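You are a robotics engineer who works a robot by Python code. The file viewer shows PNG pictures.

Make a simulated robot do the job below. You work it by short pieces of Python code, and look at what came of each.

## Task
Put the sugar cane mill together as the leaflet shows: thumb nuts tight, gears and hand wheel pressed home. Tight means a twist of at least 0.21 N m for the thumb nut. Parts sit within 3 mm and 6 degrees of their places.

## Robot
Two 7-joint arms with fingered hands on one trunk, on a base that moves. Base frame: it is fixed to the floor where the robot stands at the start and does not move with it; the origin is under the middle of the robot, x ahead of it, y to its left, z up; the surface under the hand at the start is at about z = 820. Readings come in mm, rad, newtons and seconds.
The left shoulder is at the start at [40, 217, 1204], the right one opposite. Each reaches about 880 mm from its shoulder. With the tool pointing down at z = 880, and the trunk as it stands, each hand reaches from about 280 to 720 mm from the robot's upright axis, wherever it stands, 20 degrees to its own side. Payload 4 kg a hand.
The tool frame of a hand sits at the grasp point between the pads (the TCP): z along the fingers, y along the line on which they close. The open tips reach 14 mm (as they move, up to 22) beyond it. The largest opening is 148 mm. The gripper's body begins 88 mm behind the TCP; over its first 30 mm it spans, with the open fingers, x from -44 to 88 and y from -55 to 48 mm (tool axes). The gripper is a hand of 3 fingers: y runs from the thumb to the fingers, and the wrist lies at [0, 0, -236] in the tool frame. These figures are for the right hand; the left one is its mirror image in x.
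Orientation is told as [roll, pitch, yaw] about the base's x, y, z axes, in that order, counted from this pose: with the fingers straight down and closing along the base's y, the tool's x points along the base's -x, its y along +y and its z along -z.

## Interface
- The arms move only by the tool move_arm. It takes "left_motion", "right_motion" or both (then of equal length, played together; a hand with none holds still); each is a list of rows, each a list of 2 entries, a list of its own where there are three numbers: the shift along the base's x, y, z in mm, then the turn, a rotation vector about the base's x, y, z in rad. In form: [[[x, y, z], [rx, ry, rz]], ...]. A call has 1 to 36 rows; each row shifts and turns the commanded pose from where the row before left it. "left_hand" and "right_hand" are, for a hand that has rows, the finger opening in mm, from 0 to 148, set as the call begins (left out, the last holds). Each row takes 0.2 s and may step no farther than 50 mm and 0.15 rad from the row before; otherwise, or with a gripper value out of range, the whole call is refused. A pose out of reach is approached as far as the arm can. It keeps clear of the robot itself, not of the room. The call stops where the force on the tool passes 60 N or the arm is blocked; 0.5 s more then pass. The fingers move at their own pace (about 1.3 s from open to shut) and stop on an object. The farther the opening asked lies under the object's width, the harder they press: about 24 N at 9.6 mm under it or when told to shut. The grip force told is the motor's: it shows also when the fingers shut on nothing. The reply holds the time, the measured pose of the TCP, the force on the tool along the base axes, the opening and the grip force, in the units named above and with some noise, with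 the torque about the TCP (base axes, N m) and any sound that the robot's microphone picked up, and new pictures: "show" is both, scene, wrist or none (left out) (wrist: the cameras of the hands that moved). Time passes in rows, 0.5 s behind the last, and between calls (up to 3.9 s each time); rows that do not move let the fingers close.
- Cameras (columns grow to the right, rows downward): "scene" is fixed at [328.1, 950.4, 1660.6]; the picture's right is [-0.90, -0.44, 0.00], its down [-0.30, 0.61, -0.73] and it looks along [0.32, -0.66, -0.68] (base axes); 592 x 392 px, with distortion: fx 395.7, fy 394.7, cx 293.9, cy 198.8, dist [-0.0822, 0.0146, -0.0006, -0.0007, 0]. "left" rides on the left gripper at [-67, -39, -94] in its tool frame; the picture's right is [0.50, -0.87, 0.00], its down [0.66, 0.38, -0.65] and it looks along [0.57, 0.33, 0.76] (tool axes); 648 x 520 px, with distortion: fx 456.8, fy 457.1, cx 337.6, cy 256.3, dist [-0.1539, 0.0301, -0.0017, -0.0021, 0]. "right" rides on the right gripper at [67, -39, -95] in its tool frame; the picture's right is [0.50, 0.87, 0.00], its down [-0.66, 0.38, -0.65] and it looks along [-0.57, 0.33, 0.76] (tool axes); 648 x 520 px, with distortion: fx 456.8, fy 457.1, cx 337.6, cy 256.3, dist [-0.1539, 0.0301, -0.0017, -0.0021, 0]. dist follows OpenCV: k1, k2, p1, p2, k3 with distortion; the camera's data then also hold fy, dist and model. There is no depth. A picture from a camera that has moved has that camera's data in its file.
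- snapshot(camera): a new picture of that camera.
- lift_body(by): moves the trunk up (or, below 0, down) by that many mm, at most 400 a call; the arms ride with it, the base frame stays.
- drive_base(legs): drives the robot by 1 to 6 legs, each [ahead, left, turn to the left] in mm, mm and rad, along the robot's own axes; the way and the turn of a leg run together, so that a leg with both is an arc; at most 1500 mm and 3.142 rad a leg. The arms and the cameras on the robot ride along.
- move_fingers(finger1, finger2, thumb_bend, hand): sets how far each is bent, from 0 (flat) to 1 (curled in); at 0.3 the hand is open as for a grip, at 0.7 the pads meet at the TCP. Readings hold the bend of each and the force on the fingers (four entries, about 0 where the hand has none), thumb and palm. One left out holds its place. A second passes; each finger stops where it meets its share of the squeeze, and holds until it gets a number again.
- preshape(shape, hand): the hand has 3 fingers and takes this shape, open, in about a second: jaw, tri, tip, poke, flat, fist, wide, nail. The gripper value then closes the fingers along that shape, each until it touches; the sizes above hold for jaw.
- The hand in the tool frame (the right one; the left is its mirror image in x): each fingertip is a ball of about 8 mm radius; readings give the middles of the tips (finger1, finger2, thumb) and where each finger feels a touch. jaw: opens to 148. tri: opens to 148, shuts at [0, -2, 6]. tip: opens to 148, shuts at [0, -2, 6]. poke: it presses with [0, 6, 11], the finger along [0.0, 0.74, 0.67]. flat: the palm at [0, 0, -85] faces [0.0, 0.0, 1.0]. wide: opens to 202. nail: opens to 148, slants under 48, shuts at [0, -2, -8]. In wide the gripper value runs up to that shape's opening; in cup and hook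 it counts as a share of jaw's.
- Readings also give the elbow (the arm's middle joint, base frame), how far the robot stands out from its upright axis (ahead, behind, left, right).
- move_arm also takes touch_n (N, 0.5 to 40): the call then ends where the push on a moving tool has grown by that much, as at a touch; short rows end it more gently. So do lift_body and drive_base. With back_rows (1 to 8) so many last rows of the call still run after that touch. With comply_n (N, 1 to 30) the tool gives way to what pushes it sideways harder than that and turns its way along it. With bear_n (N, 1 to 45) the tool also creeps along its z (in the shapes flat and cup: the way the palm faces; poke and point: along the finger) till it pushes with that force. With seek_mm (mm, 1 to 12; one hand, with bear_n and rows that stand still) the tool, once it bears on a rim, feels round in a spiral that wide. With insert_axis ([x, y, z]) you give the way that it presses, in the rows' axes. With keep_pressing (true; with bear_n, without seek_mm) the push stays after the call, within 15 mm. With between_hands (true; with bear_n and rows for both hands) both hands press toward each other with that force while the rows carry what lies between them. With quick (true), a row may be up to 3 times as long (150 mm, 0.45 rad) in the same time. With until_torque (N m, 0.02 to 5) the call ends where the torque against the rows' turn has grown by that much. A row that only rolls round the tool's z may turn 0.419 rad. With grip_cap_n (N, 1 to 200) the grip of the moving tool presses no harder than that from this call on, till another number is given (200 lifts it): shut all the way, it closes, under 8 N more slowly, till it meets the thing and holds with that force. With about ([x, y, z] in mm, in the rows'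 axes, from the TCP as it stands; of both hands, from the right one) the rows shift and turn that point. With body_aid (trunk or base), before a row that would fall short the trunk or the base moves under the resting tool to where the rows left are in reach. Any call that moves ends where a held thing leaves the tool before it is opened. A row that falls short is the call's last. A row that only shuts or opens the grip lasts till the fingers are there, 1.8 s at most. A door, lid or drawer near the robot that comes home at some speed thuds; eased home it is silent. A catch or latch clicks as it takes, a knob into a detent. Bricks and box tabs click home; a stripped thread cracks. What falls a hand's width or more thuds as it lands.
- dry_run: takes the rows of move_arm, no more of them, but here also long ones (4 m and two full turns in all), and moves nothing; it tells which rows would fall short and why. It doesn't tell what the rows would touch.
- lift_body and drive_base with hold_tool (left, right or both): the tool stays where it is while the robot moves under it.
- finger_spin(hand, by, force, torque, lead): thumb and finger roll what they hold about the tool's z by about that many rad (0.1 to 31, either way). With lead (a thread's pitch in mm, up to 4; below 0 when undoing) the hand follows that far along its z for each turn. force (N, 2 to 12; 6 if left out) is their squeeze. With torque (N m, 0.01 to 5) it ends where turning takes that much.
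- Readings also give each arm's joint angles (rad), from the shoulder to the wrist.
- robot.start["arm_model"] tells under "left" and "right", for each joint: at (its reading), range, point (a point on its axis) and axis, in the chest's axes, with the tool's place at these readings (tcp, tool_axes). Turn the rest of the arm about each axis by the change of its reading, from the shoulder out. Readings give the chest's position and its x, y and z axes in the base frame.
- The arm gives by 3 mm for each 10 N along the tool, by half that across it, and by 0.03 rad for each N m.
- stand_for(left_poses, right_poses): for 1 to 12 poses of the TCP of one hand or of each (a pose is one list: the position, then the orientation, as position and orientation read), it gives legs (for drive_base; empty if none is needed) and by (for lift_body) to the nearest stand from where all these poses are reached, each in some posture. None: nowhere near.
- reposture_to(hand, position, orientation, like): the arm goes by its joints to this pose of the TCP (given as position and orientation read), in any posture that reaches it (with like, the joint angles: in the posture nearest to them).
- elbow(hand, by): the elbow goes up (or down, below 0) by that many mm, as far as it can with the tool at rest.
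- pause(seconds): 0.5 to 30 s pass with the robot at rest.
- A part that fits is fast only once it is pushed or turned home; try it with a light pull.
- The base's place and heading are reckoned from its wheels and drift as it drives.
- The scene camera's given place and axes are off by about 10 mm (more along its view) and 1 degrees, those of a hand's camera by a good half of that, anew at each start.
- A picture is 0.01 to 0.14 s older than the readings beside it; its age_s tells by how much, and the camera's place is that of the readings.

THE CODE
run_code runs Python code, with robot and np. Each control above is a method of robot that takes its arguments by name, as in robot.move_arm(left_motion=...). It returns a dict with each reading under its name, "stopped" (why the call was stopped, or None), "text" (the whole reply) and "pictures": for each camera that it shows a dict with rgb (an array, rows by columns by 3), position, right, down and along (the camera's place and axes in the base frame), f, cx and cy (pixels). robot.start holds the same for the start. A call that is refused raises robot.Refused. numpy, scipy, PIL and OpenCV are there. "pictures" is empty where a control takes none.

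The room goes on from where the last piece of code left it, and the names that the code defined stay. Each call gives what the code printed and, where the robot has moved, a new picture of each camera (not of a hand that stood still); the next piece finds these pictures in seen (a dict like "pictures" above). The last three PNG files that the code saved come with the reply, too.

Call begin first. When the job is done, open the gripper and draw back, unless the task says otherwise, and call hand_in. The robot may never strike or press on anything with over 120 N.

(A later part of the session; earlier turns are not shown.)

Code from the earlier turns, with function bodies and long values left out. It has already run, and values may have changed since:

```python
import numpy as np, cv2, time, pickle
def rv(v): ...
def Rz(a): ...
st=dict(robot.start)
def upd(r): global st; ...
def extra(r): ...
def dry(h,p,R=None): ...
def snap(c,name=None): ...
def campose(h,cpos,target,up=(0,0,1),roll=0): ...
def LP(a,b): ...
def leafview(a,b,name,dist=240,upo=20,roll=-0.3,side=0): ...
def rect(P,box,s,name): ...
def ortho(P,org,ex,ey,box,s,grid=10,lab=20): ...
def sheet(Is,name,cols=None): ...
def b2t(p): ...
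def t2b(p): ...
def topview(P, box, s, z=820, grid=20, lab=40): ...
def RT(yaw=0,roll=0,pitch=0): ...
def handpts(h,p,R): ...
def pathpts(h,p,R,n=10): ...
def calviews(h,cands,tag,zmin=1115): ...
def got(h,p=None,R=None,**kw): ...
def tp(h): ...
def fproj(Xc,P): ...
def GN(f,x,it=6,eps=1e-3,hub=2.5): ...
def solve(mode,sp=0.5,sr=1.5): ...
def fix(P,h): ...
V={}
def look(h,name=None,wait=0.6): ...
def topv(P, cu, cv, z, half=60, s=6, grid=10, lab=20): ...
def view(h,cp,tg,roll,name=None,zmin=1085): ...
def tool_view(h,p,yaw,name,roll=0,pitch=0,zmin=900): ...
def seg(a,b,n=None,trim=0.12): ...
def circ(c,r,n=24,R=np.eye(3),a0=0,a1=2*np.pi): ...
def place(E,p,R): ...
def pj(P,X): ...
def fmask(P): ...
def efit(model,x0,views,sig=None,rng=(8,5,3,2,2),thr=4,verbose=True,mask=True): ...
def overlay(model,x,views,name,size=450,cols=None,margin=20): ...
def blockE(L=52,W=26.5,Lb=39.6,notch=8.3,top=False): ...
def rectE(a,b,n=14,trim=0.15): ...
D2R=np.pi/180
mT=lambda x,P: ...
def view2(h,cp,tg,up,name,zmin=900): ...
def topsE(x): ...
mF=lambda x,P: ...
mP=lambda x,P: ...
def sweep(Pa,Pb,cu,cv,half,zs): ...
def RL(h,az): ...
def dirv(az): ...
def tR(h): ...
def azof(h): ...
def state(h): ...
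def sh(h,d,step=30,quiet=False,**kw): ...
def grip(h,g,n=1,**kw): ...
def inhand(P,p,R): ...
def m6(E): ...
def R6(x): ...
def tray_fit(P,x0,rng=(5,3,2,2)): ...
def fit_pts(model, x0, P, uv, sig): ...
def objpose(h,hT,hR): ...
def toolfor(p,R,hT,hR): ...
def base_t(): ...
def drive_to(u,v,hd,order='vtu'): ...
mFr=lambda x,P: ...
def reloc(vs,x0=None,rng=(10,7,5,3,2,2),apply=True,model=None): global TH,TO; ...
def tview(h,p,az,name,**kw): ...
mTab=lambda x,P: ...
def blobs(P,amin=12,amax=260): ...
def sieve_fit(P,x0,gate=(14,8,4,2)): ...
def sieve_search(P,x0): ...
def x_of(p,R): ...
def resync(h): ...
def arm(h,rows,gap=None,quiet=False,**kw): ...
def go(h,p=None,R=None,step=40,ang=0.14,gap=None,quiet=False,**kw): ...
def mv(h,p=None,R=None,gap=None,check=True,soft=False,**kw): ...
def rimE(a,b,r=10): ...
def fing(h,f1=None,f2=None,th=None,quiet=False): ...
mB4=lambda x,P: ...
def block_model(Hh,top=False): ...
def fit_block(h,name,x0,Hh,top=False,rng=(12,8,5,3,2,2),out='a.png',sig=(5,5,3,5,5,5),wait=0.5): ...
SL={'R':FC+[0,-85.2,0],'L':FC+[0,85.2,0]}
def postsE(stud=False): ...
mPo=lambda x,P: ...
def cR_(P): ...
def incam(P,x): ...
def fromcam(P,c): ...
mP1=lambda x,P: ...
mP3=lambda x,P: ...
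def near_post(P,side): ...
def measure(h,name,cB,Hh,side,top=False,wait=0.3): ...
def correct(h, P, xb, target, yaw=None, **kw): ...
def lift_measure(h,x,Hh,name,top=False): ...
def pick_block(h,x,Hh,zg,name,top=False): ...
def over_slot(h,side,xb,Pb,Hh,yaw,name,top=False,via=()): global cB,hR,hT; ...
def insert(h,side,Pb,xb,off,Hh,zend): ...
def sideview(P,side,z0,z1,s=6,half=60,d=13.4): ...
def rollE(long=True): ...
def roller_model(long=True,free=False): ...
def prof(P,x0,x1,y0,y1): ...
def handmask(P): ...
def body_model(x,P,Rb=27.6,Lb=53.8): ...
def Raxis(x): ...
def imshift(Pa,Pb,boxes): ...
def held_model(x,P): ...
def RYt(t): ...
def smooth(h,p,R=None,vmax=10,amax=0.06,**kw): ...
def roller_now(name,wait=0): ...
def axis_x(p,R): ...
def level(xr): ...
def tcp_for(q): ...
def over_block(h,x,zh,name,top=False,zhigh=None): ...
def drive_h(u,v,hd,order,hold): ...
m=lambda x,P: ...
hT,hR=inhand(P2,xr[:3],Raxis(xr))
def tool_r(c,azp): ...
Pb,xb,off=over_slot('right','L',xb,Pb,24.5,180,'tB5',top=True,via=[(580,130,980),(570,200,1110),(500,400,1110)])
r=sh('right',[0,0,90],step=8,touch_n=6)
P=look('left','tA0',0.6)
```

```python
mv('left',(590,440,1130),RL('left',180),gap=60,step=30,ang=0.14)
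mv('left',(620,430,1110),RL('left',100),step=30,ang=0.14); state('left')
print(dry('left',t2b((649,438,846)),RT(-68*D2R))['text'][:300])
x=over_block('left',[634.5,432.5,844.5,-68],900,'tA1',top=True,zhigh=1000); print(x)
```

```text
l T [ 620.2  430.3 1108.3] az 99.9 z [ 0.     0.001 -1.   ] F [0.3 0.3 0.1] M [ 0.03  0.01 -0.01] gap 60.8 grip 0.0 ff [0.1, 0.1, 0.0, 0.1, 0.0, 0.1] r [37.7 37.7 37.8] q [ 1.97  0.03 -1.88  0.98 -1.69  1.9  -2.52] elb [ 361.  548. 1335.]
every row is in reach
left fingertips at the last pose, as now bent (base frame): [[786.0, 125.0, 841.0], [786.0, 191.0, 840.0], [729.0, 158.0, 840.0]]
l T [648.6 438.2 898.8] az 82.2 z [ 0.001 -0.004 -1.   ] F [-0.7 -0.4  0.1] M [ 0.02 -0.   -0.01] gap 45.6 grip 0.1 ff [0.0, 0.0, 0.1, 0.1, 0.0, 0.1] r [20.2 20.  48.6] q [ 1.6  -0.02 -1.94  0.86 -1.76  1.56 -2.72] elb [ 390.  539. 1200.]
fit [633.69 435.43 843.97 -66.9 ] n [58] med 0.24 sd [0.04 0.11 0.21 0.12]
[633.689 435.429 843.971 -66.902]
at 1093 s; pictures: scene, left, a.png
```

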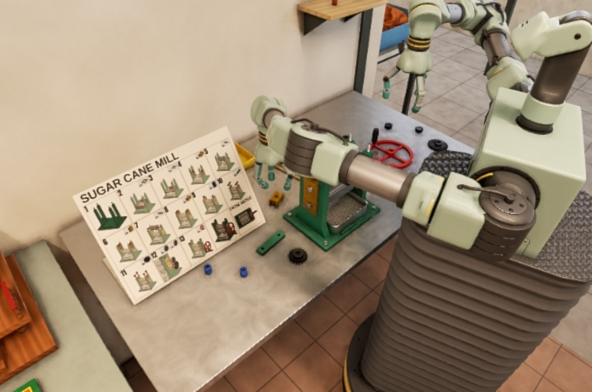

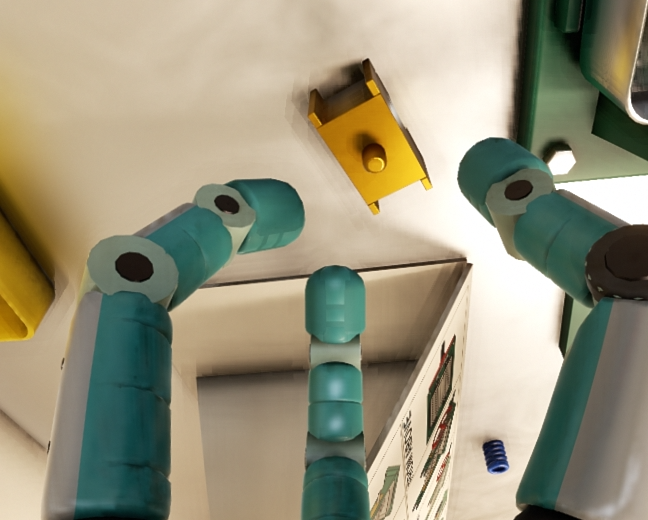

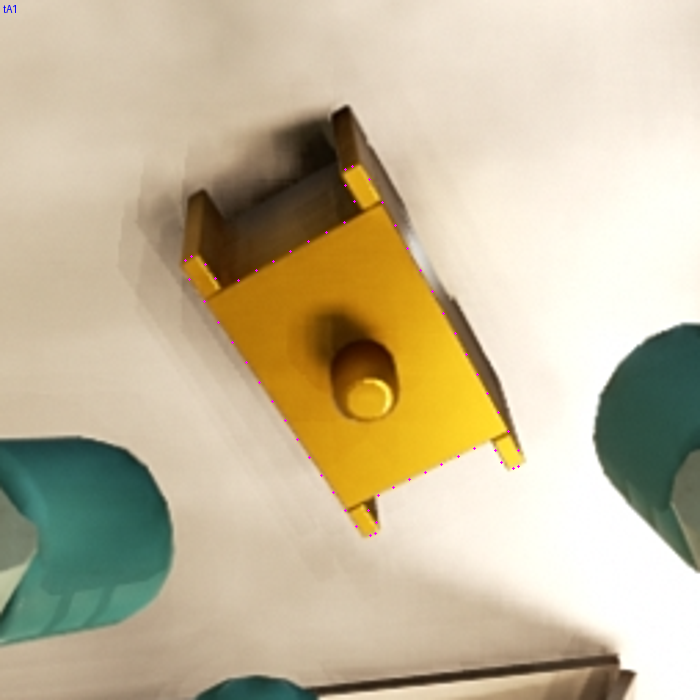

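```python
xb,Pb=pick_block('left',x,24.5,846,'tA2',top=True); print(xb)
mv('left',(635,425,1000),step=25); mv('left',(610,400,1110),RL('left',120),step=25,ang=0.12)
Pb,xb,off=over_slot('left','R',xb,Pb,24.5,0,'tA3',top=True,via=[(500,290,1110)]); print(xb, st['left_fingertips'])
```

```text
l T [648.2 440.9 845.8] az 83.0 z [-0.001 -0.    -1.   ] F [0.1 0.5 0.3] M [-0.03 -0.02  0.02] gap 45.6 grip 0.0 ff [0.1, 0.1, 0.0, 0.0, 0.1, 0.0] r [20.2 20.  48.6] q [ 1.5  -0.04 -1.95  0.79 -1.78  1.49 -2.71] elb [ 391.  536. 1166.]
l T [646.8 440.1 845.8] az 82.9 z [ 0.001 -0.002 -1.   ] F [0.3 1.7 1.3] M [-0.06  0.04  0.01] gap 26.0 grip 18.5 ff [9.5, 9.5, 0.0, 0.0, 17.7, 0.0] r [21.9 22.6 24.5] q [ 1.51 -0.03 -1.95  0.81 -1.78  1.48 -2.7 ] elb [ 391.  535. 1163.]
   bend [0.63, 0.62, 0.66] tips [[-16.7, 14.2, 7.0], [17.8, 14.0, 7.1], [0.4, -24.5, 9.4]] [[-15.7, 9.4, 7.7], [17.3, 8.8, 7.2], [0.5, -19.0, 10.7]]
fit [640.57 439.22 845.04 -66.39  -0.28  -0.75] n [73] med 0.24 sd [0.03 0.14 0.18 0.1  0.22 0.22]
fit [639.   438.75 859.1  -66.62   0.63  -2.23] n [73] med 0.23 sd [0.03 0.13 0.18 0.1  0.22 0.23]
l T [645.6 440.7 861.3] az 83.0 z [ 0.    -0.001 -1.   ] F [-0.2 -0.9 -2.1] M [-0.01 -0.01  0.  ] gap 25.8 grip 18.4 ff [9.1, 9.8, 0.0, 0.1, 18.8, 0.0] r [19.8 20.8 26.2] q [ 1.54 -0.02 -1.95  0.84 -1.78  1.5  -2.68] elb [ 390.  543. 1175.]
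[[-15.6, 12.2, 7.0], [17.7, 10.9, 6.6], [0.6, -26.2, 10.9]]
[638.996 438.75  859.104 -66.619   0.633  -2.226]
l T [ 481.8  266.6 1090.9] az 149.8 z [-0.008 -0.039 -0.999] F [-0.6  0.3 -2. ] M [ 0.01  0.02 -0.01] gap 25.7 grip 18.3 ff [9.1, 9.7, 0.0, 0.1, 18.7, 0.1] r [19.8 19.3 26.2] q [ 1.94 -0.01 -1.59  1.62 -1.76  1.8  -0.87] elb [ 367.  537. 1330.]
fit [ 480.9   259.72 1088.64    0.5     0.55    0.43] n [73] med 0.22 sd [0.12 0.06 0.19 0.1  0.27 0.18]
fit [ 512.37  261.41 1034.67] n [29] med 0.29 sd [0.09 0.08 0.27]
bottom rel slot [   1.95   -1.45 1064.37] yaw 0.5 tilt [0.55 0.43] cam off [-1.63  0.61 -0.23]
l T [ 480.2  270.  1066.1] az 149.1 z [-0.002 -0.048 -0.999] F [ 0.2 -0.4 -2.7] M [ 0.07 -0.03 -0.02] gap 25.7 grip 18.8 ff [9.1, 9.7, 0.1, 0.0, 18.8, 0.0] r [19.8 19.3 26.2] q [ 1.89  0.   -1.61  1.67 -1.79  1.75 -0.83] elb [ 375.  544. 1313.]
fit [ 478.04  261.38 1063.14    0.01    0.2     0.02] n [71] med 0.25 sd [0.12 0.06 0.19 0.1  0.28 0.18]
fit [ 514.54  261.4  1034.81] n [21] med 0.23 sd [0.14 0.08 0.28]
bottom rel slot [  -2.9     0.07 1038.73] yaw 0.01 tilt [0.2  0.02] cam off [ 0.54  0.6  -0.09]
[ 478.044  261.382 1063.139    0.008    0.196    0.02 ] [[-15.6, 12.2, 7.0], [15.8, 11.1, 6.4], [0.6, -26.2, 10.9]]
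at 1109 s; pictures: scene, left, b.png, a.png
```

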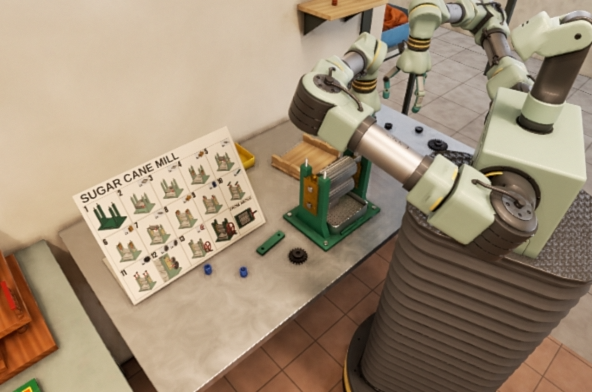

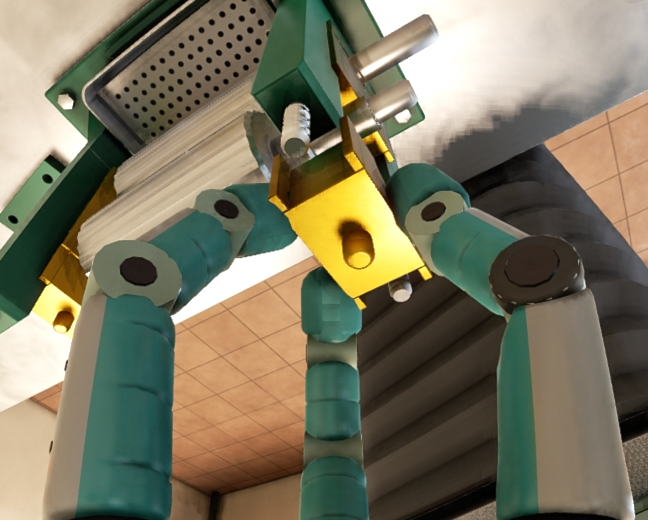

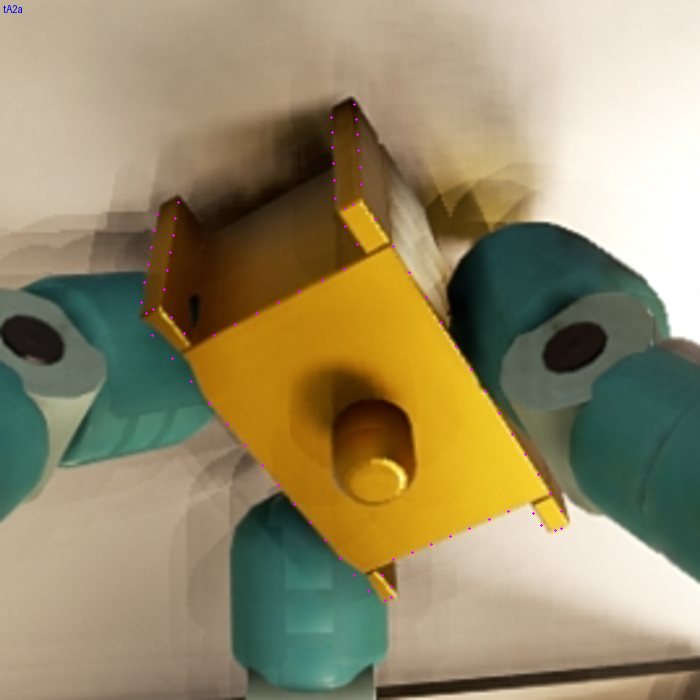

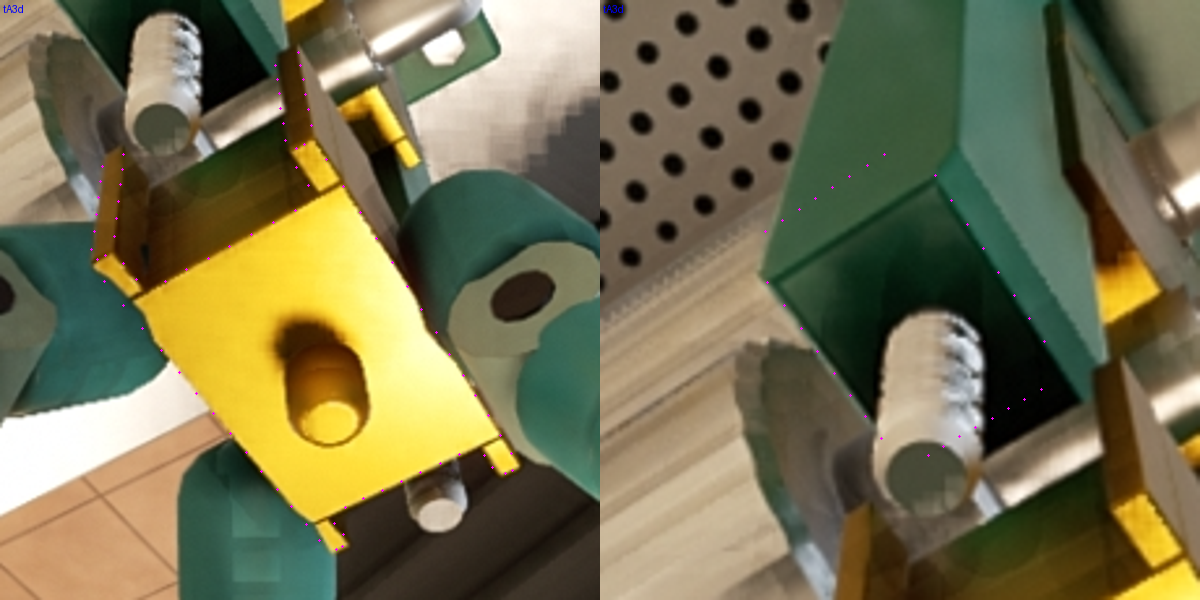

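```python
c=SL['R']+[33.6,0,1034.9]
xp=efit(mP3,c+[-2.6,0.6,0],[Pb],sig=(2,2,.3),rng=(5,4,3,2,2),mask=False); off=xp-c; overlay(mP3,xp,[Pb],'a.png',600,margin=40)
e=xb[:3]-24.5*R6(xb)[:,2]-off-SL['R']; print(off,e)
if abs(e[0])<2 and abs(e[1])<2:
    r=insert('left','R',Pb,xb,off,24.5,1016); print(r['stopped'])
    if not r['stopped']:
        r=sh('left',[0,0,-9],step=0.8,touch_n=4); upd(robot.pause(seconds=0.6)); state('left'); print(objpose('left',hT,hR)[0])
```

```text
fit [ 511.22  261.46 1034.42] n [29] med 0.24 sd [0.09 0.08 0.27]
[-2.779  0.663 -0.48 ] [   0.415    0.003 1039.12 ]
l T [ 480.2  270.6 1043.9] az 149.1 z [-0.002 -0.048 -0.999] F [ 0.5 -0.5 -2.2] M [-0.02  0.    0.02] gap 25.4 grip 18.4 ff [9.0, 9.6, 0.0, 0.1, 18.9, 0.0] r [19.8 19.3 26.2] q [ 1.85  0.   -1.63  1.69 -1.82  1.72 -0.79] elb [ 379.  543. 1302.]
    {'left_touch': [[-16.1, 6.0, 7.0], [15.4, 5.7, 6.8], [-0.1, -21.7, 11.5]], 'stops so far': 1}
l T [ 478.7  269.1 1015.4] az 149.1 z [-0.002 -0.048 -0.999] F [-0.1 -0.  -1.6] M [-0.    0.01 -0.03] gap 25.4 grip 18.3 ff [9.2, 9.7, 0.0, 0.0, 18.8, 0.0] r [19.8 19.3 26.2] q [ 1.8   0.   -1.66  1.71 -1.85  1.68 -0.76] elb [ 384.  544. 1279.]
    {'left_touch': [[-16.0, 6.4, 6.9], [15.3, 6.4, 7.2], [0.0, -20.6, 10.6]], 'stops so far': 1}
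None
l T [ 478.3  269.2 1010.7] az 149.2 z [-0.001 -0.05  -0.999] F [-0.   0.9 -1.3] M [-0.03 -0.    0.02] gap 25.4 grip 19.0 ff [9.2, 9.6, 0.1, 0.0, 19.2, 0.1] r [19.1 19.3 26.2] q [ 1.79  0.   -1.67  1.71 -1.86  1.67 -0.75] elb [ 382.  544. 1274.]
    {'left_touch': [[-16.0, 6.2, 7.2], [15.7, 6.5, 7.7], [0.2, -20.1, 10.6]], 'stops so far': 1, 'stopped in row 11 (left hand)': "the force on the tool changed by as much as was asked; the commanded pose now lies on the row's line, as far along as the tool got"}
l T [ 478.4  269.7 1010.8] az 149.2 z [ 0.    -0.048 -0.999] F [-0.5 -0.7 -1.2] M [-0.01 -0.04  0.03] gap 25.4 grip 19.2 ff [9.2, 9.5, 0.0, 0.0, 19.1, 0.0] r [19.1 19.3 26.2] q [ 1.79  0.   -1.67  1.71 -1.86  1.67 -0.75] elb [ 382.  543. 1276.]
[ 477.522  262.825 1008.933]
at 1118 s; pictures: scene, left, a.png
```

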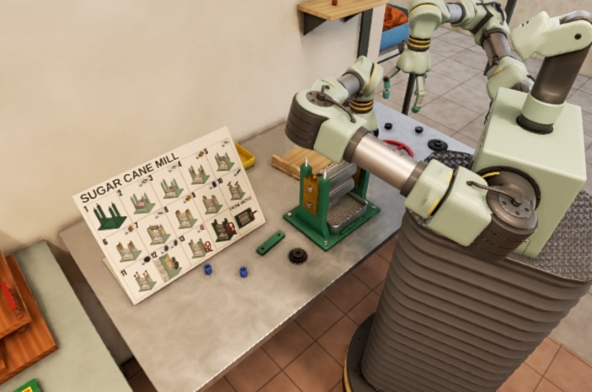

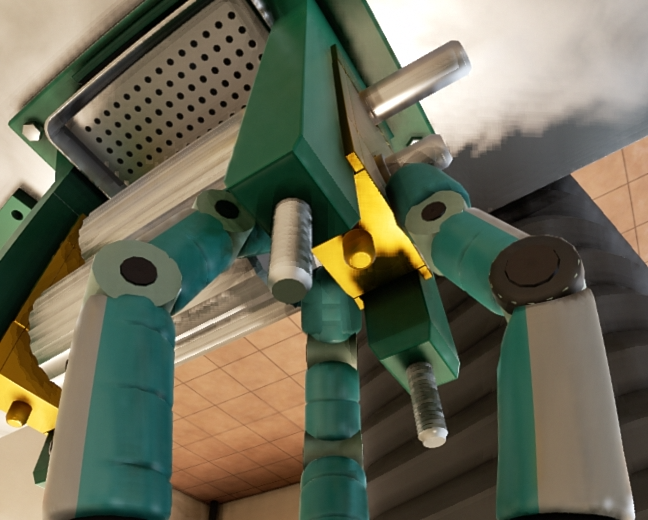

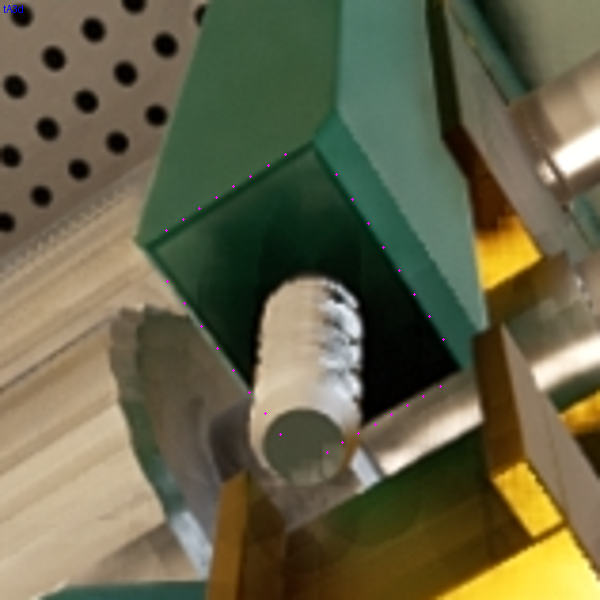

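```python
fing('left',0.605,0.605,0.56)
r=sh('left',[0,0,95],step=8,touch_n=6); print(r['stopped'])
P=look('left','tA4',0.5)
mv('left',(470,640,1110),RL('left',170),gap=100,step=35,ang=0.14)
mv('left',(470,700,960),RL('left',-60+360),step=30,ang=0.14) if False else None
P1=tview('left',(470,690,950),180,'sp0',step=30)
P2=tview('left',(470,690,950),250,'sp1',step=30,ang=0.14)
sheet([topv(P1,481,677,843,40,7),topv(P2,481,677,843,40,7)],'a.png')
```

```text
l T [ 478.4  269.5 1010.2] az 149.2 z [ 0.    -0.048 -0.999] F [ 0.  -0.1  0.7] M [-0.01  0.01 -0.01] gap 44.0 grip 0.4 ff [0.3, 0.1, 0.0, 0.1, 0.0, 0.1] r [24.5 23.7 41.7] q [ 1.79  0.   -1.67  1.71 -1.86  1.67 -0.75] elb [ 384.  543. 1278.]
   bend [0.61, 0.61, 0.56] tips [[-19.9, 14.3, 7.3], [19.7, 13.2, 6.7], [-0.3, -41.7, 9.6]] None
l T [ 479.2  268.5 1103.6] az 149.2 z [ 0.    -0.048 -0.999] F [-0.1  0.6 -0.1] M [-0.01 -0.   -0.02] gap 37.7 grip 0.1 ff [0.1, 0.1, 0.0, 0.1, 0.0, 0.0] r [24.8 26.7 35.6] q [ 1.96  0.   -1.59  1.62 -1.73  1.8  -0.88] elb [ 365.  539. 1340.]
    {'stops so far': 1}
None
l T [470.9 691.  948.9] az 180.0 z [-0.001  0.002 -1.   ] F [-0.2 -1.2 -1. ] M [ 0.03  0.02 -0.02] gap 97.3 grip 0.0 ff [0.0, 0.0, 0.0, 0.0, 0.0, 0.1] r [57.8 58.4 58.3] q [ 1.76  0.81 -1.91  1.61 -1.94  1.63 -1.12] elb [ 206.  774. 1242.]
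l T [469.6 690.1 949.7] az -109.9 z [-0.     0.001 -1.   ] F [-0.1 -0.4 -0.6] M [-0.02 -0.01 -0.03] gap 97.3 grip 0.0 ff [0.1, 0.1, 0.1, 0.0, 0.0, 0.1] r [57.8 58.4 58.3] q [ 1.68  0.83 -1.78  1.62 -2.04  1.73  0.08] elb [ 203.  778. 1223.]
at 1133 s; pictures: scene, left, a.png
```

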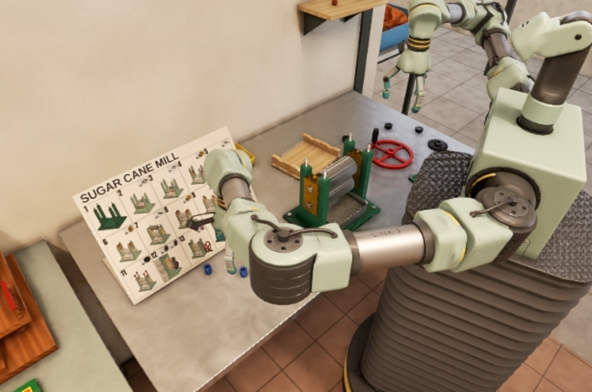

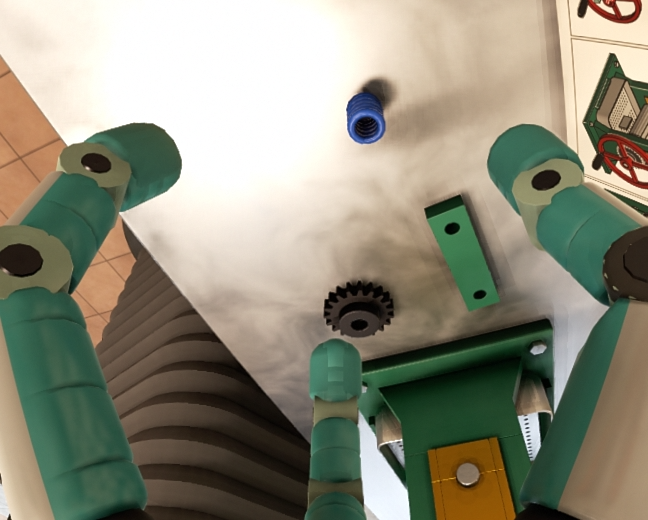

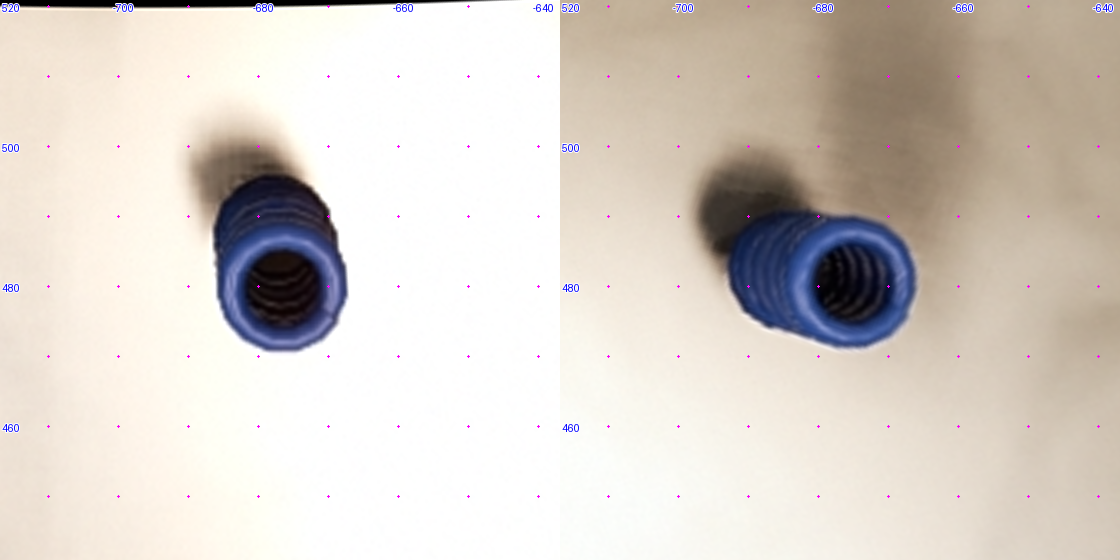

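```python
P=V['tB4b']; xb_=np.array([586.799,100.075,859.022,-177.467,-0.664,0.136])
def cylsil(c,a,r,s0,s1,P,k=6):
    d=P['position']-c; w=d-(d@a)*a; D=np.linalg.norm(w); w/=D; n=np.cross(a,w); E=[]
    for sg in(1,-1):
        o=r*(r/D*w+sg*np.sqrt(max(0,1-(r/D)**2))*n); E.append(seg(c+s0*a+o,c+s1*a+o,k,0.04))
    return np.vstack(E),np.array([w,n,a]).T
P=V['tA1']; print(P['position'])
c=np.array([633.689,435.429,843.971]); w=P['position']-c; w[2]=0; w/=np.linalg.norm(w); n=np.cross([0,0,1],w)
I1=ortho(P,c,n,[0,0,1],(-15,-10,15,25),18,grid=5,lab=5)
P=V['sp1']; c=np.array([480.7,676.9,820]); w=P['position']-c; w[2]=0; w/=np.linalg.norm(w); n=np.cross([0,0,1],w)
I2=ortho(P,c,n,[0,0,1],(-20,-25,20,55),8,grid=5,lab=10)
sheet([I1,I2],'a.png')
```

```text
[ 636.828  350.934 1000.044]
at 1133 s; pictures: a.png
```

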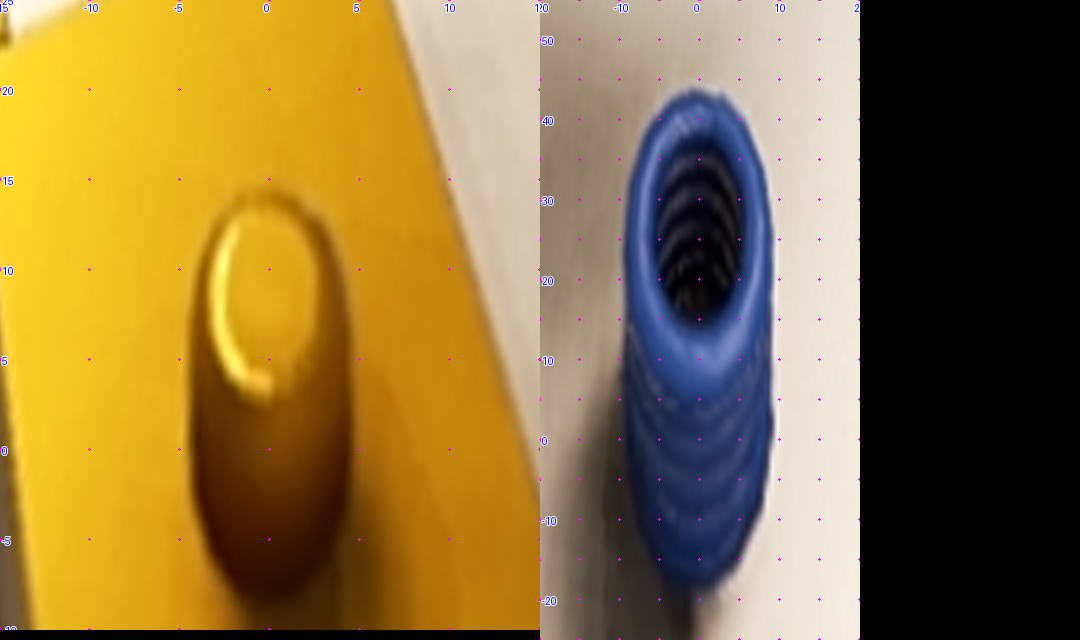

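```python
ZS=25.5
def mSp(x,P,sil=True):
    # x: centre of the top ring, tilts about u and v (deg)
    R=rv([x[3]*D2R,x[4]*D2R,0]); a=R[:,2]; c=np.array(x[:3])
    S,Rc=cylsil(c,a,9.15,-1,-22,P,8)
    E=[circ(c+0.9*a,8.9,14,Rc,np.pi/2+0.2,3*np.pi/2-0.2),circ(c+0.9*a,5.7,8,Rc,-1.1,1.1),circ(c-24.6*a,8.9,14,Rc,-1.35,1.35)]
    if sil: E.append(S)
    return np.vstack(E)
xs=efit(mSp,[480.7,676.9,820+ZS,0,0],[V['sp0'],V['sp1']],sig=(3,3,2,0.1,0.1),rng=(5,3,2,2)); 
psi=150.
q=xs[:3]+7*dirv(psi+90)
mv('left',np.r_[q[:2],930],RT(psi*D2R),gap=40,step=20,ang=0.14); fing('left',0.65,0.65,0.59)
mv('left',np.r_[q[:2],880],step=15); P=look('left','sp2',0.6); state('left')
xs2=efit(mSp,xs,[P],sig=(3,3,0.3,0.1,0.1),rng=(8,5,3,2,2))
sheet(overlay(mSp,xs,[V['sp0'],V['sp1']],None,400,margin=15)+overlay(mSp,xs2,[P],None,400,margin=15),'a.png')
```

```text
fit [480.95 676.79 845.76  -0.07   0.07] n [52, 51] med 0.27 sd [0.06 0.05 0.17 0.09 0.09]
l T [476.5 670.8 930.2] az -60.0 z [-0.005  0.002 -1.   ] F [-0.7  0.   0.5] M [-0.02 -0.01  0.02] gap 25.1 grip 0.0 ff [0.1, 0.0, 0.0, 0.1, 0.1, 0.0] r [17.7 17.8 27.9] q [ 1.57  0.8  -1.66  1.63 -2.14  1.78  0.98] elb [ 214.  771. 1192.]
   bend [0.65, 0.65, 0.59] tips [[-15.2, 9.1, 5.5], [15.8, 8.1, 6.0], [0.2, -27.9, 5.7]] None
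l T [477.2 670.7 880.7] az -60.0 z [-0.005  0.002 -1.   ] F [ 0.3  0.8 -0.5] M [-0.02  0.04  0.03] gap 25.1 grip 0.1 ff [0.0, 0.0, 0.0, 0.1, 0.0, 0.0] r [17.7 16.9 27.9] q [ 1.46  0.78 -1.66  1.6  -2.17  1.69  1.01] elb [ 215.  767. 1166.]
fit [481.69 677.62 845.68  -0.04   0.08] n [45] med 0.38 sd [0.1  0.14 0.26 0.1  0.1 ]
at 1137 s; pictures: scene, left, a.png
```

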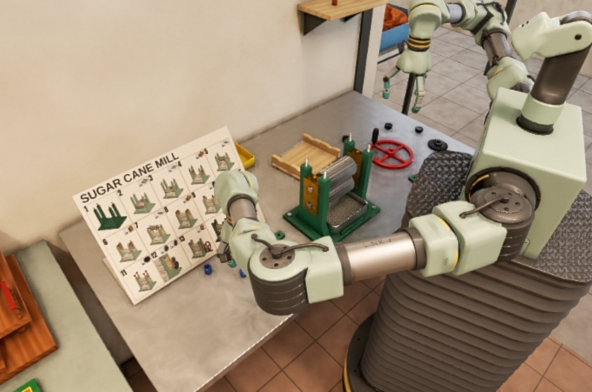

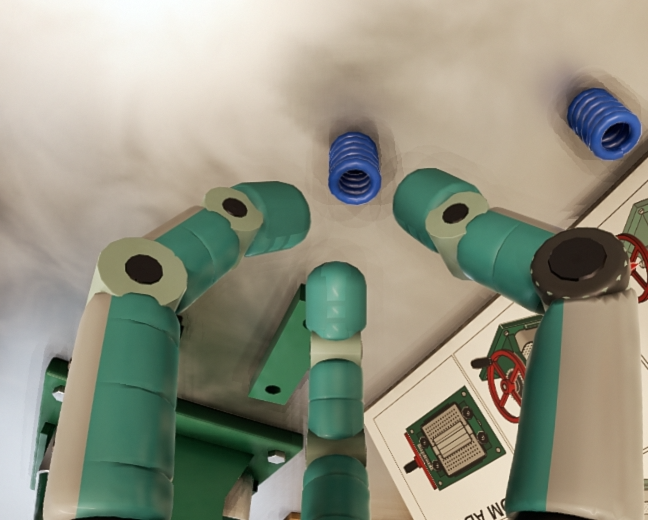

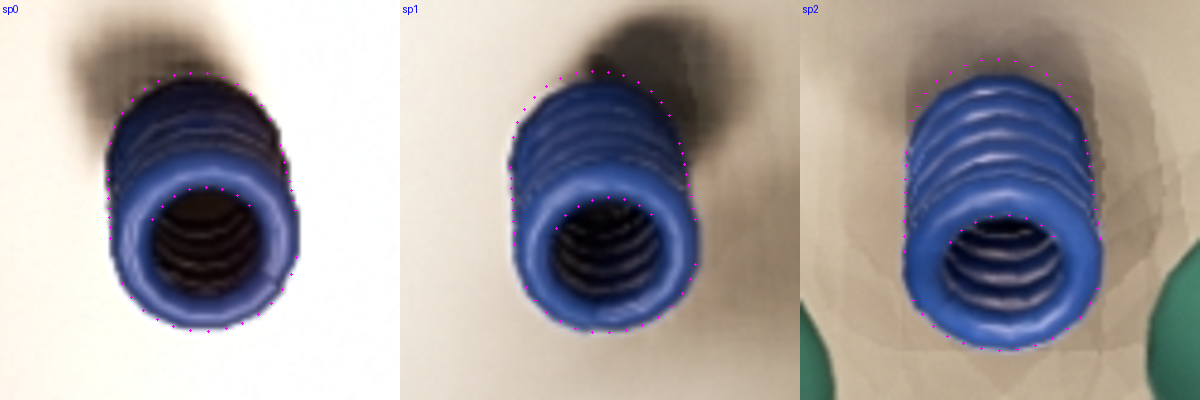

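```python
def torus_sil(c,a,Rm,rw,P,sg,a0,a1,k):
    # outline of a torus: sg=+1 outer, -1 inner
    d=P['position']-c; w=d-(d@a)*a; w/=np.linalg.norm(w); n=np.cross(a,w); out=[]
    def pt(t):
        e=np.cos(t)*w+np.sin(t)*n; q=c+Rm*e; tg=np.cross(a,e); m=np.cross(tg,P['position']-q); m/=np.linalg.norm(m)
        if m@e<0: m=-m
        return q+sg*rw*m
    E=circ(c,Rm,k)   # for the layout only
    ts=np.linspace(a0,a1,k); pts=np.array([pt(t) for t in ts]); tg=np.array([pt(t+0.01) for t in ts])-pts; tg/=np.linalg.norm(tg,axis=1)[:,None]
    return pts,tg
print(circ([0,0,0],1,4), seg([0,0,0],[2,0,0],2))
```

```text
[[ 0.707  0.707  0.    -0.707  0.707  0.   ]
 [-0.707  0.707  0.    -0.707 -0.707  0.   ]
 [-0.707 -0.707  0.     0.707 -0.707  0.   ]
 [ 0.707 -0.707  0.     0.707  0.707  0.   ]] [[0.24 0.   0.   1.   0.   0.  ]
 [1.76 0.   0.   1.   0.   0.  ]]
at 1137 s; pictures: none, as the robot has not moved
```

```python
SPD=dict(L=22.5,Rm=7.3,rw=1.85)
def spr_edges(c,a,P,L,Rm,rw):
    S,Rc=cylsil(c,a,Rm+rw-0.1,-0.5,-L,P,8)
    E=[np.hstack(torus_sil(c,a,Rm,rw,P,1,np.pi/2,3*np.pi/2,16)),np.hstack(torus_sil(c,a,Rm,rw,P,-1,-1.2,1.2,10)),np.hstack(torus_sil(c-L*a,a,Rm,rw,P,1,-1.4,1.4,16)),S]
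    return np.vstack(E)
m=lambda x,P: spr_edges(np.array([x[0],x[1],820+x[4]+x[2]]),np.array([0,0,1.]),P,x[2],x[3],x[4])
y=efit(m,[481.5,677.9,22.5,7.3,1.85],[V['sp2']],sig=(3,3,3,1,0.5),rng=(6,4,3,2,2)); overlay(m,y,[V['sp2']],'a.png',600,margin=15)
SPD=dict(L=y[2],Rm=y[3],rw=y[4])
def mSp(x,P): return spr_edges(np.array(x[:3]),rv([x[3]*D2R,x[4]*D2R,0])[:,2],P,**SPD)
print(SPD, y)
```

```text
fit [482.75 676.06  20.02   7.36   2.12] n [58] med 0.25 sd [0.06 0.08 0.27 0.04 0.05]
{'L': np.float64(20.021291849147005), 'Rm': np.float64(7.364949285957452), 'rw': np.float64(2.1191184290313636)} [482.752 676.063  20.021   7.365   2.119]
at 1137 s; pictures: a.png
```

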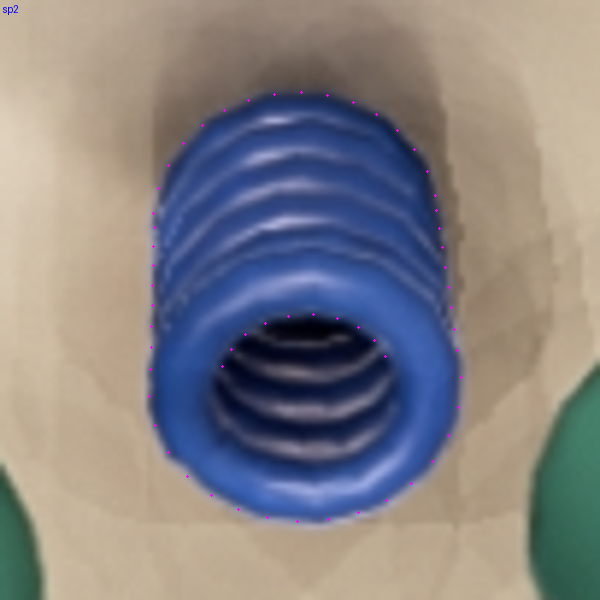

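```python
c=np.array([482.3,676.7,0]); q=c+7*dirv(psi+90)
mv('left',np.r_[q[:2],862],step=8); mv('left',np.r_[q[:2],846.5],step=3,touch_n=3); upd(robot.pause(seconds=0.5)); state('left')
P=look('left','sp3',0); xs=efit(mSp,[482.75,676.06,842.1,0,0],[P],sig=(3,3,0.5,0.1,0.1),rng=(8,5,3,2,2))
print('in tool',inhand(P,xs[:3],np.eye(3))[0].round(2),st['left_fingertips']); overlay(mSp,xs,[P],'a.png',600,margin=60)
```

```text
l T [479.1 669.6 845.7] az -60.0 z [-0.005  0.002 -1.   ] F [-0.1 -0.6  0. ] M [-0.01  0.03  0.01] gap 25.1 grip 0.1 ff [0.0, 0.1, 0.1, 0.0, 0.0, 0.0] r [17.7 16.9 27.9] q [ 1.39  0.76 -1.66  1.56 -2.18  1.62  1.03] elb [ 218.  761. 1149.]
fit [481.87 675.09 841.31   0.02   0.  ] n [58] med 0.26 sd [0.1  0.14 0.23 0.09 0.09]
in tool [-0.34 -6.12  4.39] [[-15.2, 9.1, 5.5], [15.0, 7.8, 6.0], [0.2, -27.9, 5.7]]
at 1141 s; pictures: scene, left, a.png
```

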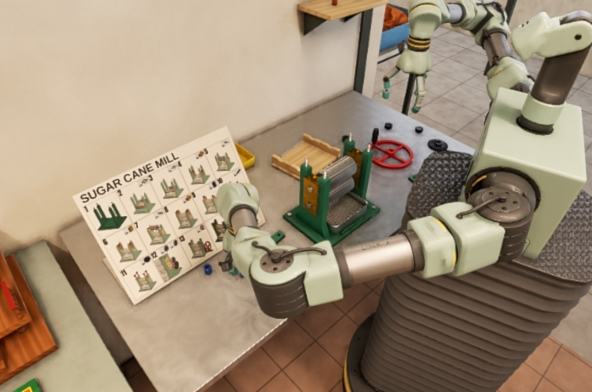

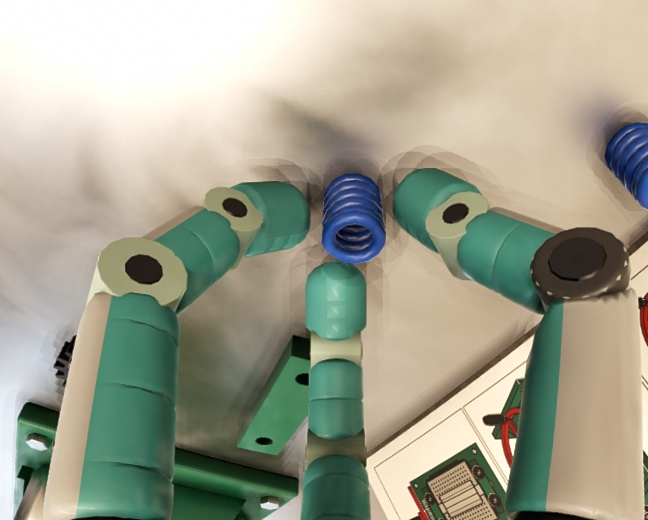

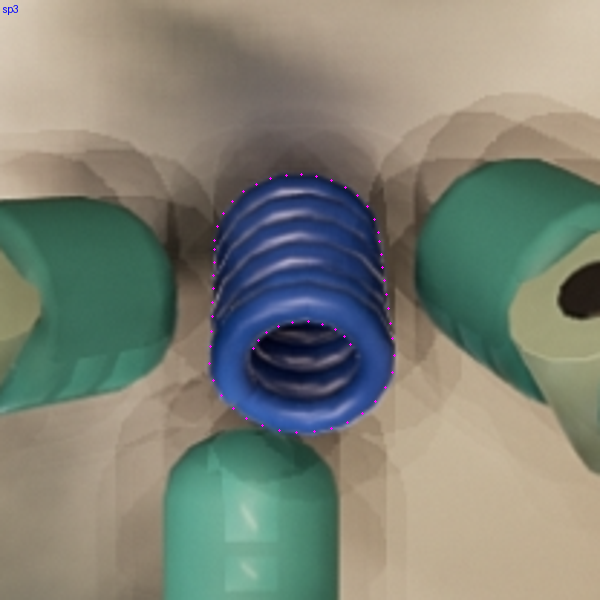

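```python
sh('left',[0,0,-2],step=1,quiet=True)
fing('left',0.70,0.70,0.66); upd(robot.pause(seconds=0.5))
P=look('left','sp4',0); xs=efit(mSp,xs,[P],sig=(3,3,1,5,5),rng=(8,5,3,2,2)); print('in tool',inhand(P,xs[:3],np.eye(3))[0].round(2))
cS=incam(P,np.r_[xs[:3],0,xs[3:]])
sh('left',[0,0,15],step=4)
P2=look('left','sp5',0.5); y=fromcam(P2,cS); xs2=efit(mSp,np.r_[y[:3],y[4:]],[P2],sig=(3,3,2,5,5),rng=(8,5,3,2,2)); print('in tool',inhand(P2,xs2[:3],np.eye(3))[0].round(2),st['left_fingertips'])
sheet(overlay(mSp,xs,[P],None,600,margin=40)+overlay(mSp,xs2,[P2],None,600,margin=40),'a.png')
```

```text
l T [481.5 670.8 845.4] az -59.9 z [-0.003  0.001 -1.   ] F [-0.1 -0.5  2.8] M [-0.04  0.02  0.04] gap 11.3 grip 18.5 ff [11.4, 9.7, 0.1, 0.0, 16.0, 0.1] r [12.8 13.5 15.9] q [ 1.39  0.76 -1.66  1.55 -2.18  1.62  1.03] elb [ 222.  762. 1148.]
   bend [0.66, 0.66, 0.67] tips [[-9.9, 8.1, 9.1], [10.2, 8.8, 8.9], [0.7, -15.9, 6.9]] [[-6.2, 3.8, 9.3], [6.1, 4.8, 9.7], [-0.1, -11.9, 7.9]]
fit [483.18 674.33 841.08   0.79   0.76] n [34] med 0.6 sd [0.18 0.3  0.42 0.44 0.42]
in tool [-0.27 -4.07  4.32]
l T [479.8 670.9 858.4] az -60.0 z [-0.005  0.002 -1.   ] F [-0.5  0.1 -1.1] M [-0.02 -0.02  0.03] gap 11.2 grip 18.3 ff [11.1, 9.1, 0.0, 0.0, 15.8, 0.0] r [12.8 13.5 15.6] q [ 1.42  0.77 -1.66  1.57 -2.18  1.65  1.02] elb [ 221.  763. 1156.]
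    {'left_touch': [[-6.9, 4.1, 8.8], [6.6, 4.4, 8.9], [-0.2, -11.0, 7.6]], 'stops so far': 1}
fit [483.67 671.62 849.69  -5.43   1.05] n [40] med 0.46 sd [0.2  0.34 0.49 0.38 0.38]
in tool [ 3.18 -2.97  8.19] [[-9.9, 8.1, 9.1], [10.2, 8.8, 8.9], [-0.3, -15.6, 6.5]]
at 1145 s; pictures: scene, left, a.png
```

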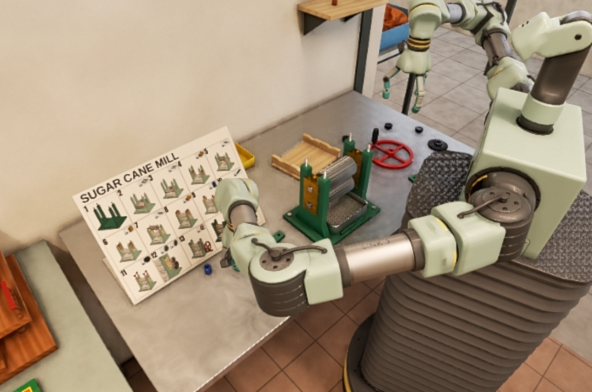

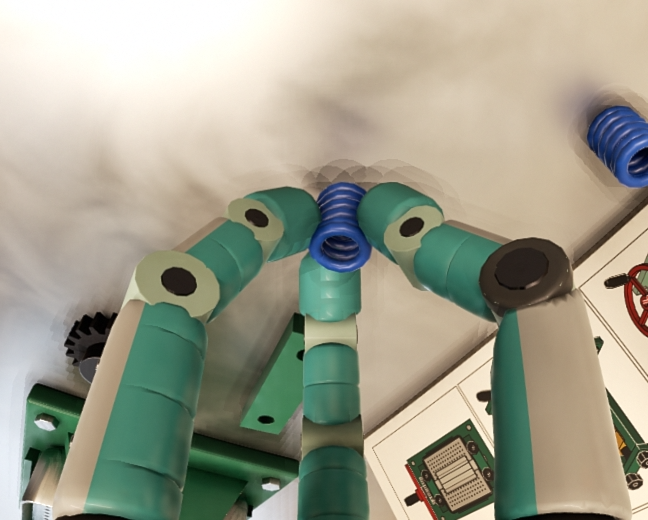

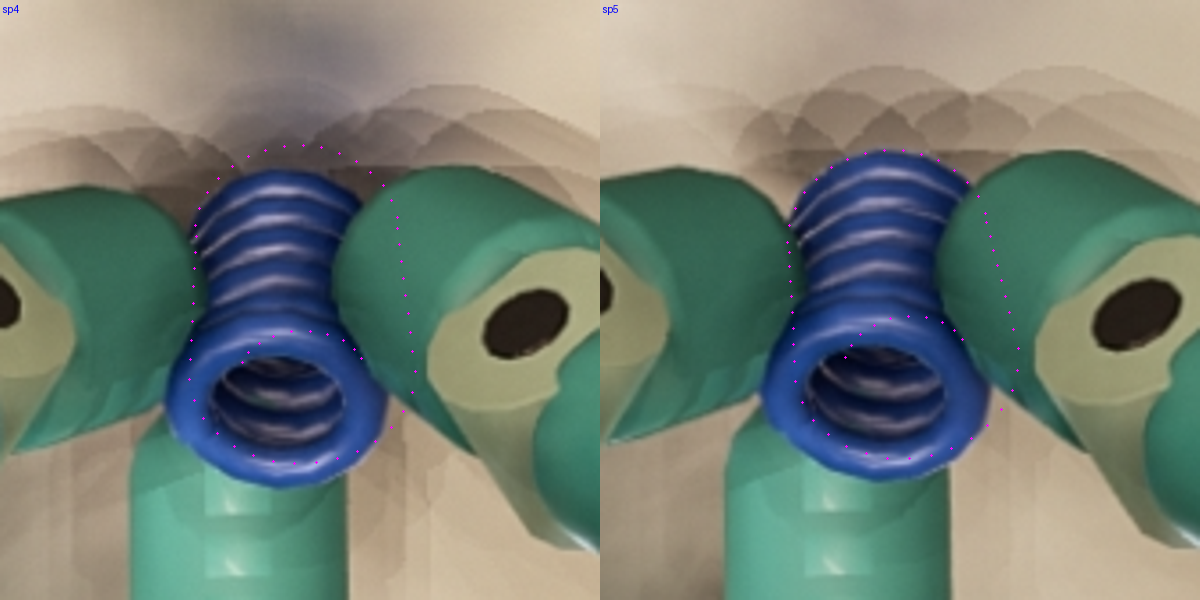

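```python
def mSh(x,P):
    c=np.array(x[:3]); a=rv([x[3]*D2R,x[4]*D2R,0])[:,2]; L,Rm,rw=SPD['L'],SPD['Rm'],SPD['rw']
    return np.vstack([np.hstack(torus_sil(c,a,Rm,rw,P,1,np.pi/2-0.1,3*np.pi/2+0.1,24)),np.hstack(torus_sil(c,a,Rm,rw,P,-1,-1.3,1.3,14)),np.hstack(torus_sil(c-L*a,a,Rm,rw,P,1,-1.0,1.15,18))])
P2=V['sp5']; p0=P2['tp']+P2['tR']@np.array([0,-1.3,3.0])
xs2=efit(mSh,np.r_[p0,0,0],[P2],sig=(3,3,1,5,5),rng=(8,5,3,2,2),mask=False); print('in tool',inhand(P2,xs2[:3],np.eye(3))[0].round(2))
overlay(mSh,xs2,[P2],'a.png',600,margin=30)
```

```text
fit [480.86 671.15 854.08   3.51  -3.25] n [54] med 0.24 sd [0.12 0.2  0.28 0.3  0.3 ]
in tool [ 0.96 -1.16  3.81]
at 1145 s; pictures: a.png
```

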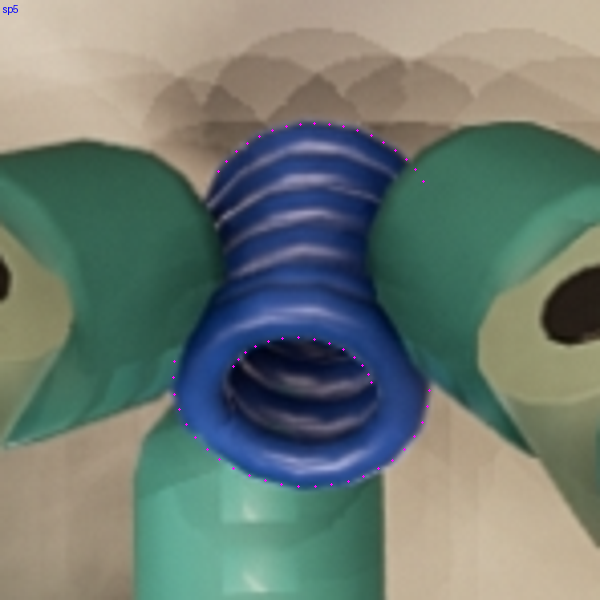

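```python
def Rs(x): return rv([x[3]*D2R,x[4]*D2R,0])
def spr_inhand(P,x):
    # object frame: origin top ring centre, z axis = spring axis, x axis along the hand's psi
    a=Rs(x)[:,2]; ex=-P['tR'][:,0]; ex=ex-(ex@a)*a; ex/=np.linalg.norm(ex); R=np.array([ex,np.cross(a,ex),a]).T
    return inhand(P,x[:3],R)
def spr_guess(P,hT,hR):
    a=(P['tR']@hR)[:,2]; return np.r_[P['tp']+P['tR']@hT,-a[1]/D2R,a[0]/D2R]
def mPin(x,P):
    c=np.array(x[:3]); a=np.array([0,0,1.]); S,Rc=cylsil(c,a,4.45,0.5,6.5,P,5)
    return np.vstack([S,circ(c,4.45,10,Rc,-1.3,1.3),circ(c+8.5*a,3.05,14,Rc)])
HS=SPD['L']+SPD['rw']; ZB=1008.3
hT,hR=spr_inhand(P2,xs2)
mv('left',(470,640,1000),step=30); mv('left',(475,560,1100),RT(70*D2R),step=30,ang=0.14)
p,R=toolfor(SL['L']+[0,0,1066+HS],Rz(0),hT,hR); mv('left',p,R,step=30,ang=0.14)
p,R=toolfor(SL['L']+[0,0,1034+HS],Rz(0),hT,hR); mv('left',p,R,step=8,touch_n=3); P=look('left','sp6',0.6); state('left')
xs=efit(mSh,spr_guess(P,hT,hR),[P],sig=(2,2,0.5,3,3),rng=(6,4,3,2,2),mask=False)
xp=efit(mPin,SL['L']+[-1.3,0.8,ZB],[P],sig=(2,2,0.3),rng=(6,4,3,2,2),mask=False)
xq,off=near_post(P,'L'); print(off)
sheet(overlay(mSh,xs,[P],None,400,margin=30)+overlay(mPin,xp,[P],None,400,margin=30)+overlay(mP3,xq,[P],None,400,margin=30),'a.png')
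print('bottom',xs[:3]-HS*Rs(xs)[:,2],'pin',xp)
```

```text
l T [ 479.6  431.2 1061.8] az 150.1 z [ 0.022  0.083 -0.996] F [-0.2 -0.2  0. ] M [ 0.03 -0.01  0.03] gap 11.2 grip 17.5 ff [11.0, 9.3, 0.0, 0.1, 15.8, 0.1] r [12.8 13.5 15.6] q [ 1.95  0.32 -1.75  1.82 -1.86  1.81 -1.03] elb [ 320.  645. 1324.]
fit [ 479.67  430.44 1057.82   -0.15   -0.27] n [53] med 0.28 sd [0.2  0.14 0.28 0.32 0.28]
fit [ 477.83  432.3  1008.38] n [31] med 0.25 sd [0.16 0.11 0.29]
fit [ 514.05  431.98 1034.83] n [18] med 0.2 sd [0.13 0.12 0.28]
[ 0.053  0.778 -0.069]
bottom [ 479.772  430.384 1035.68 ] pin [ 477.829  432.303 1008.38 ]
at 1154 s; pictures: scene, left, a.png
```

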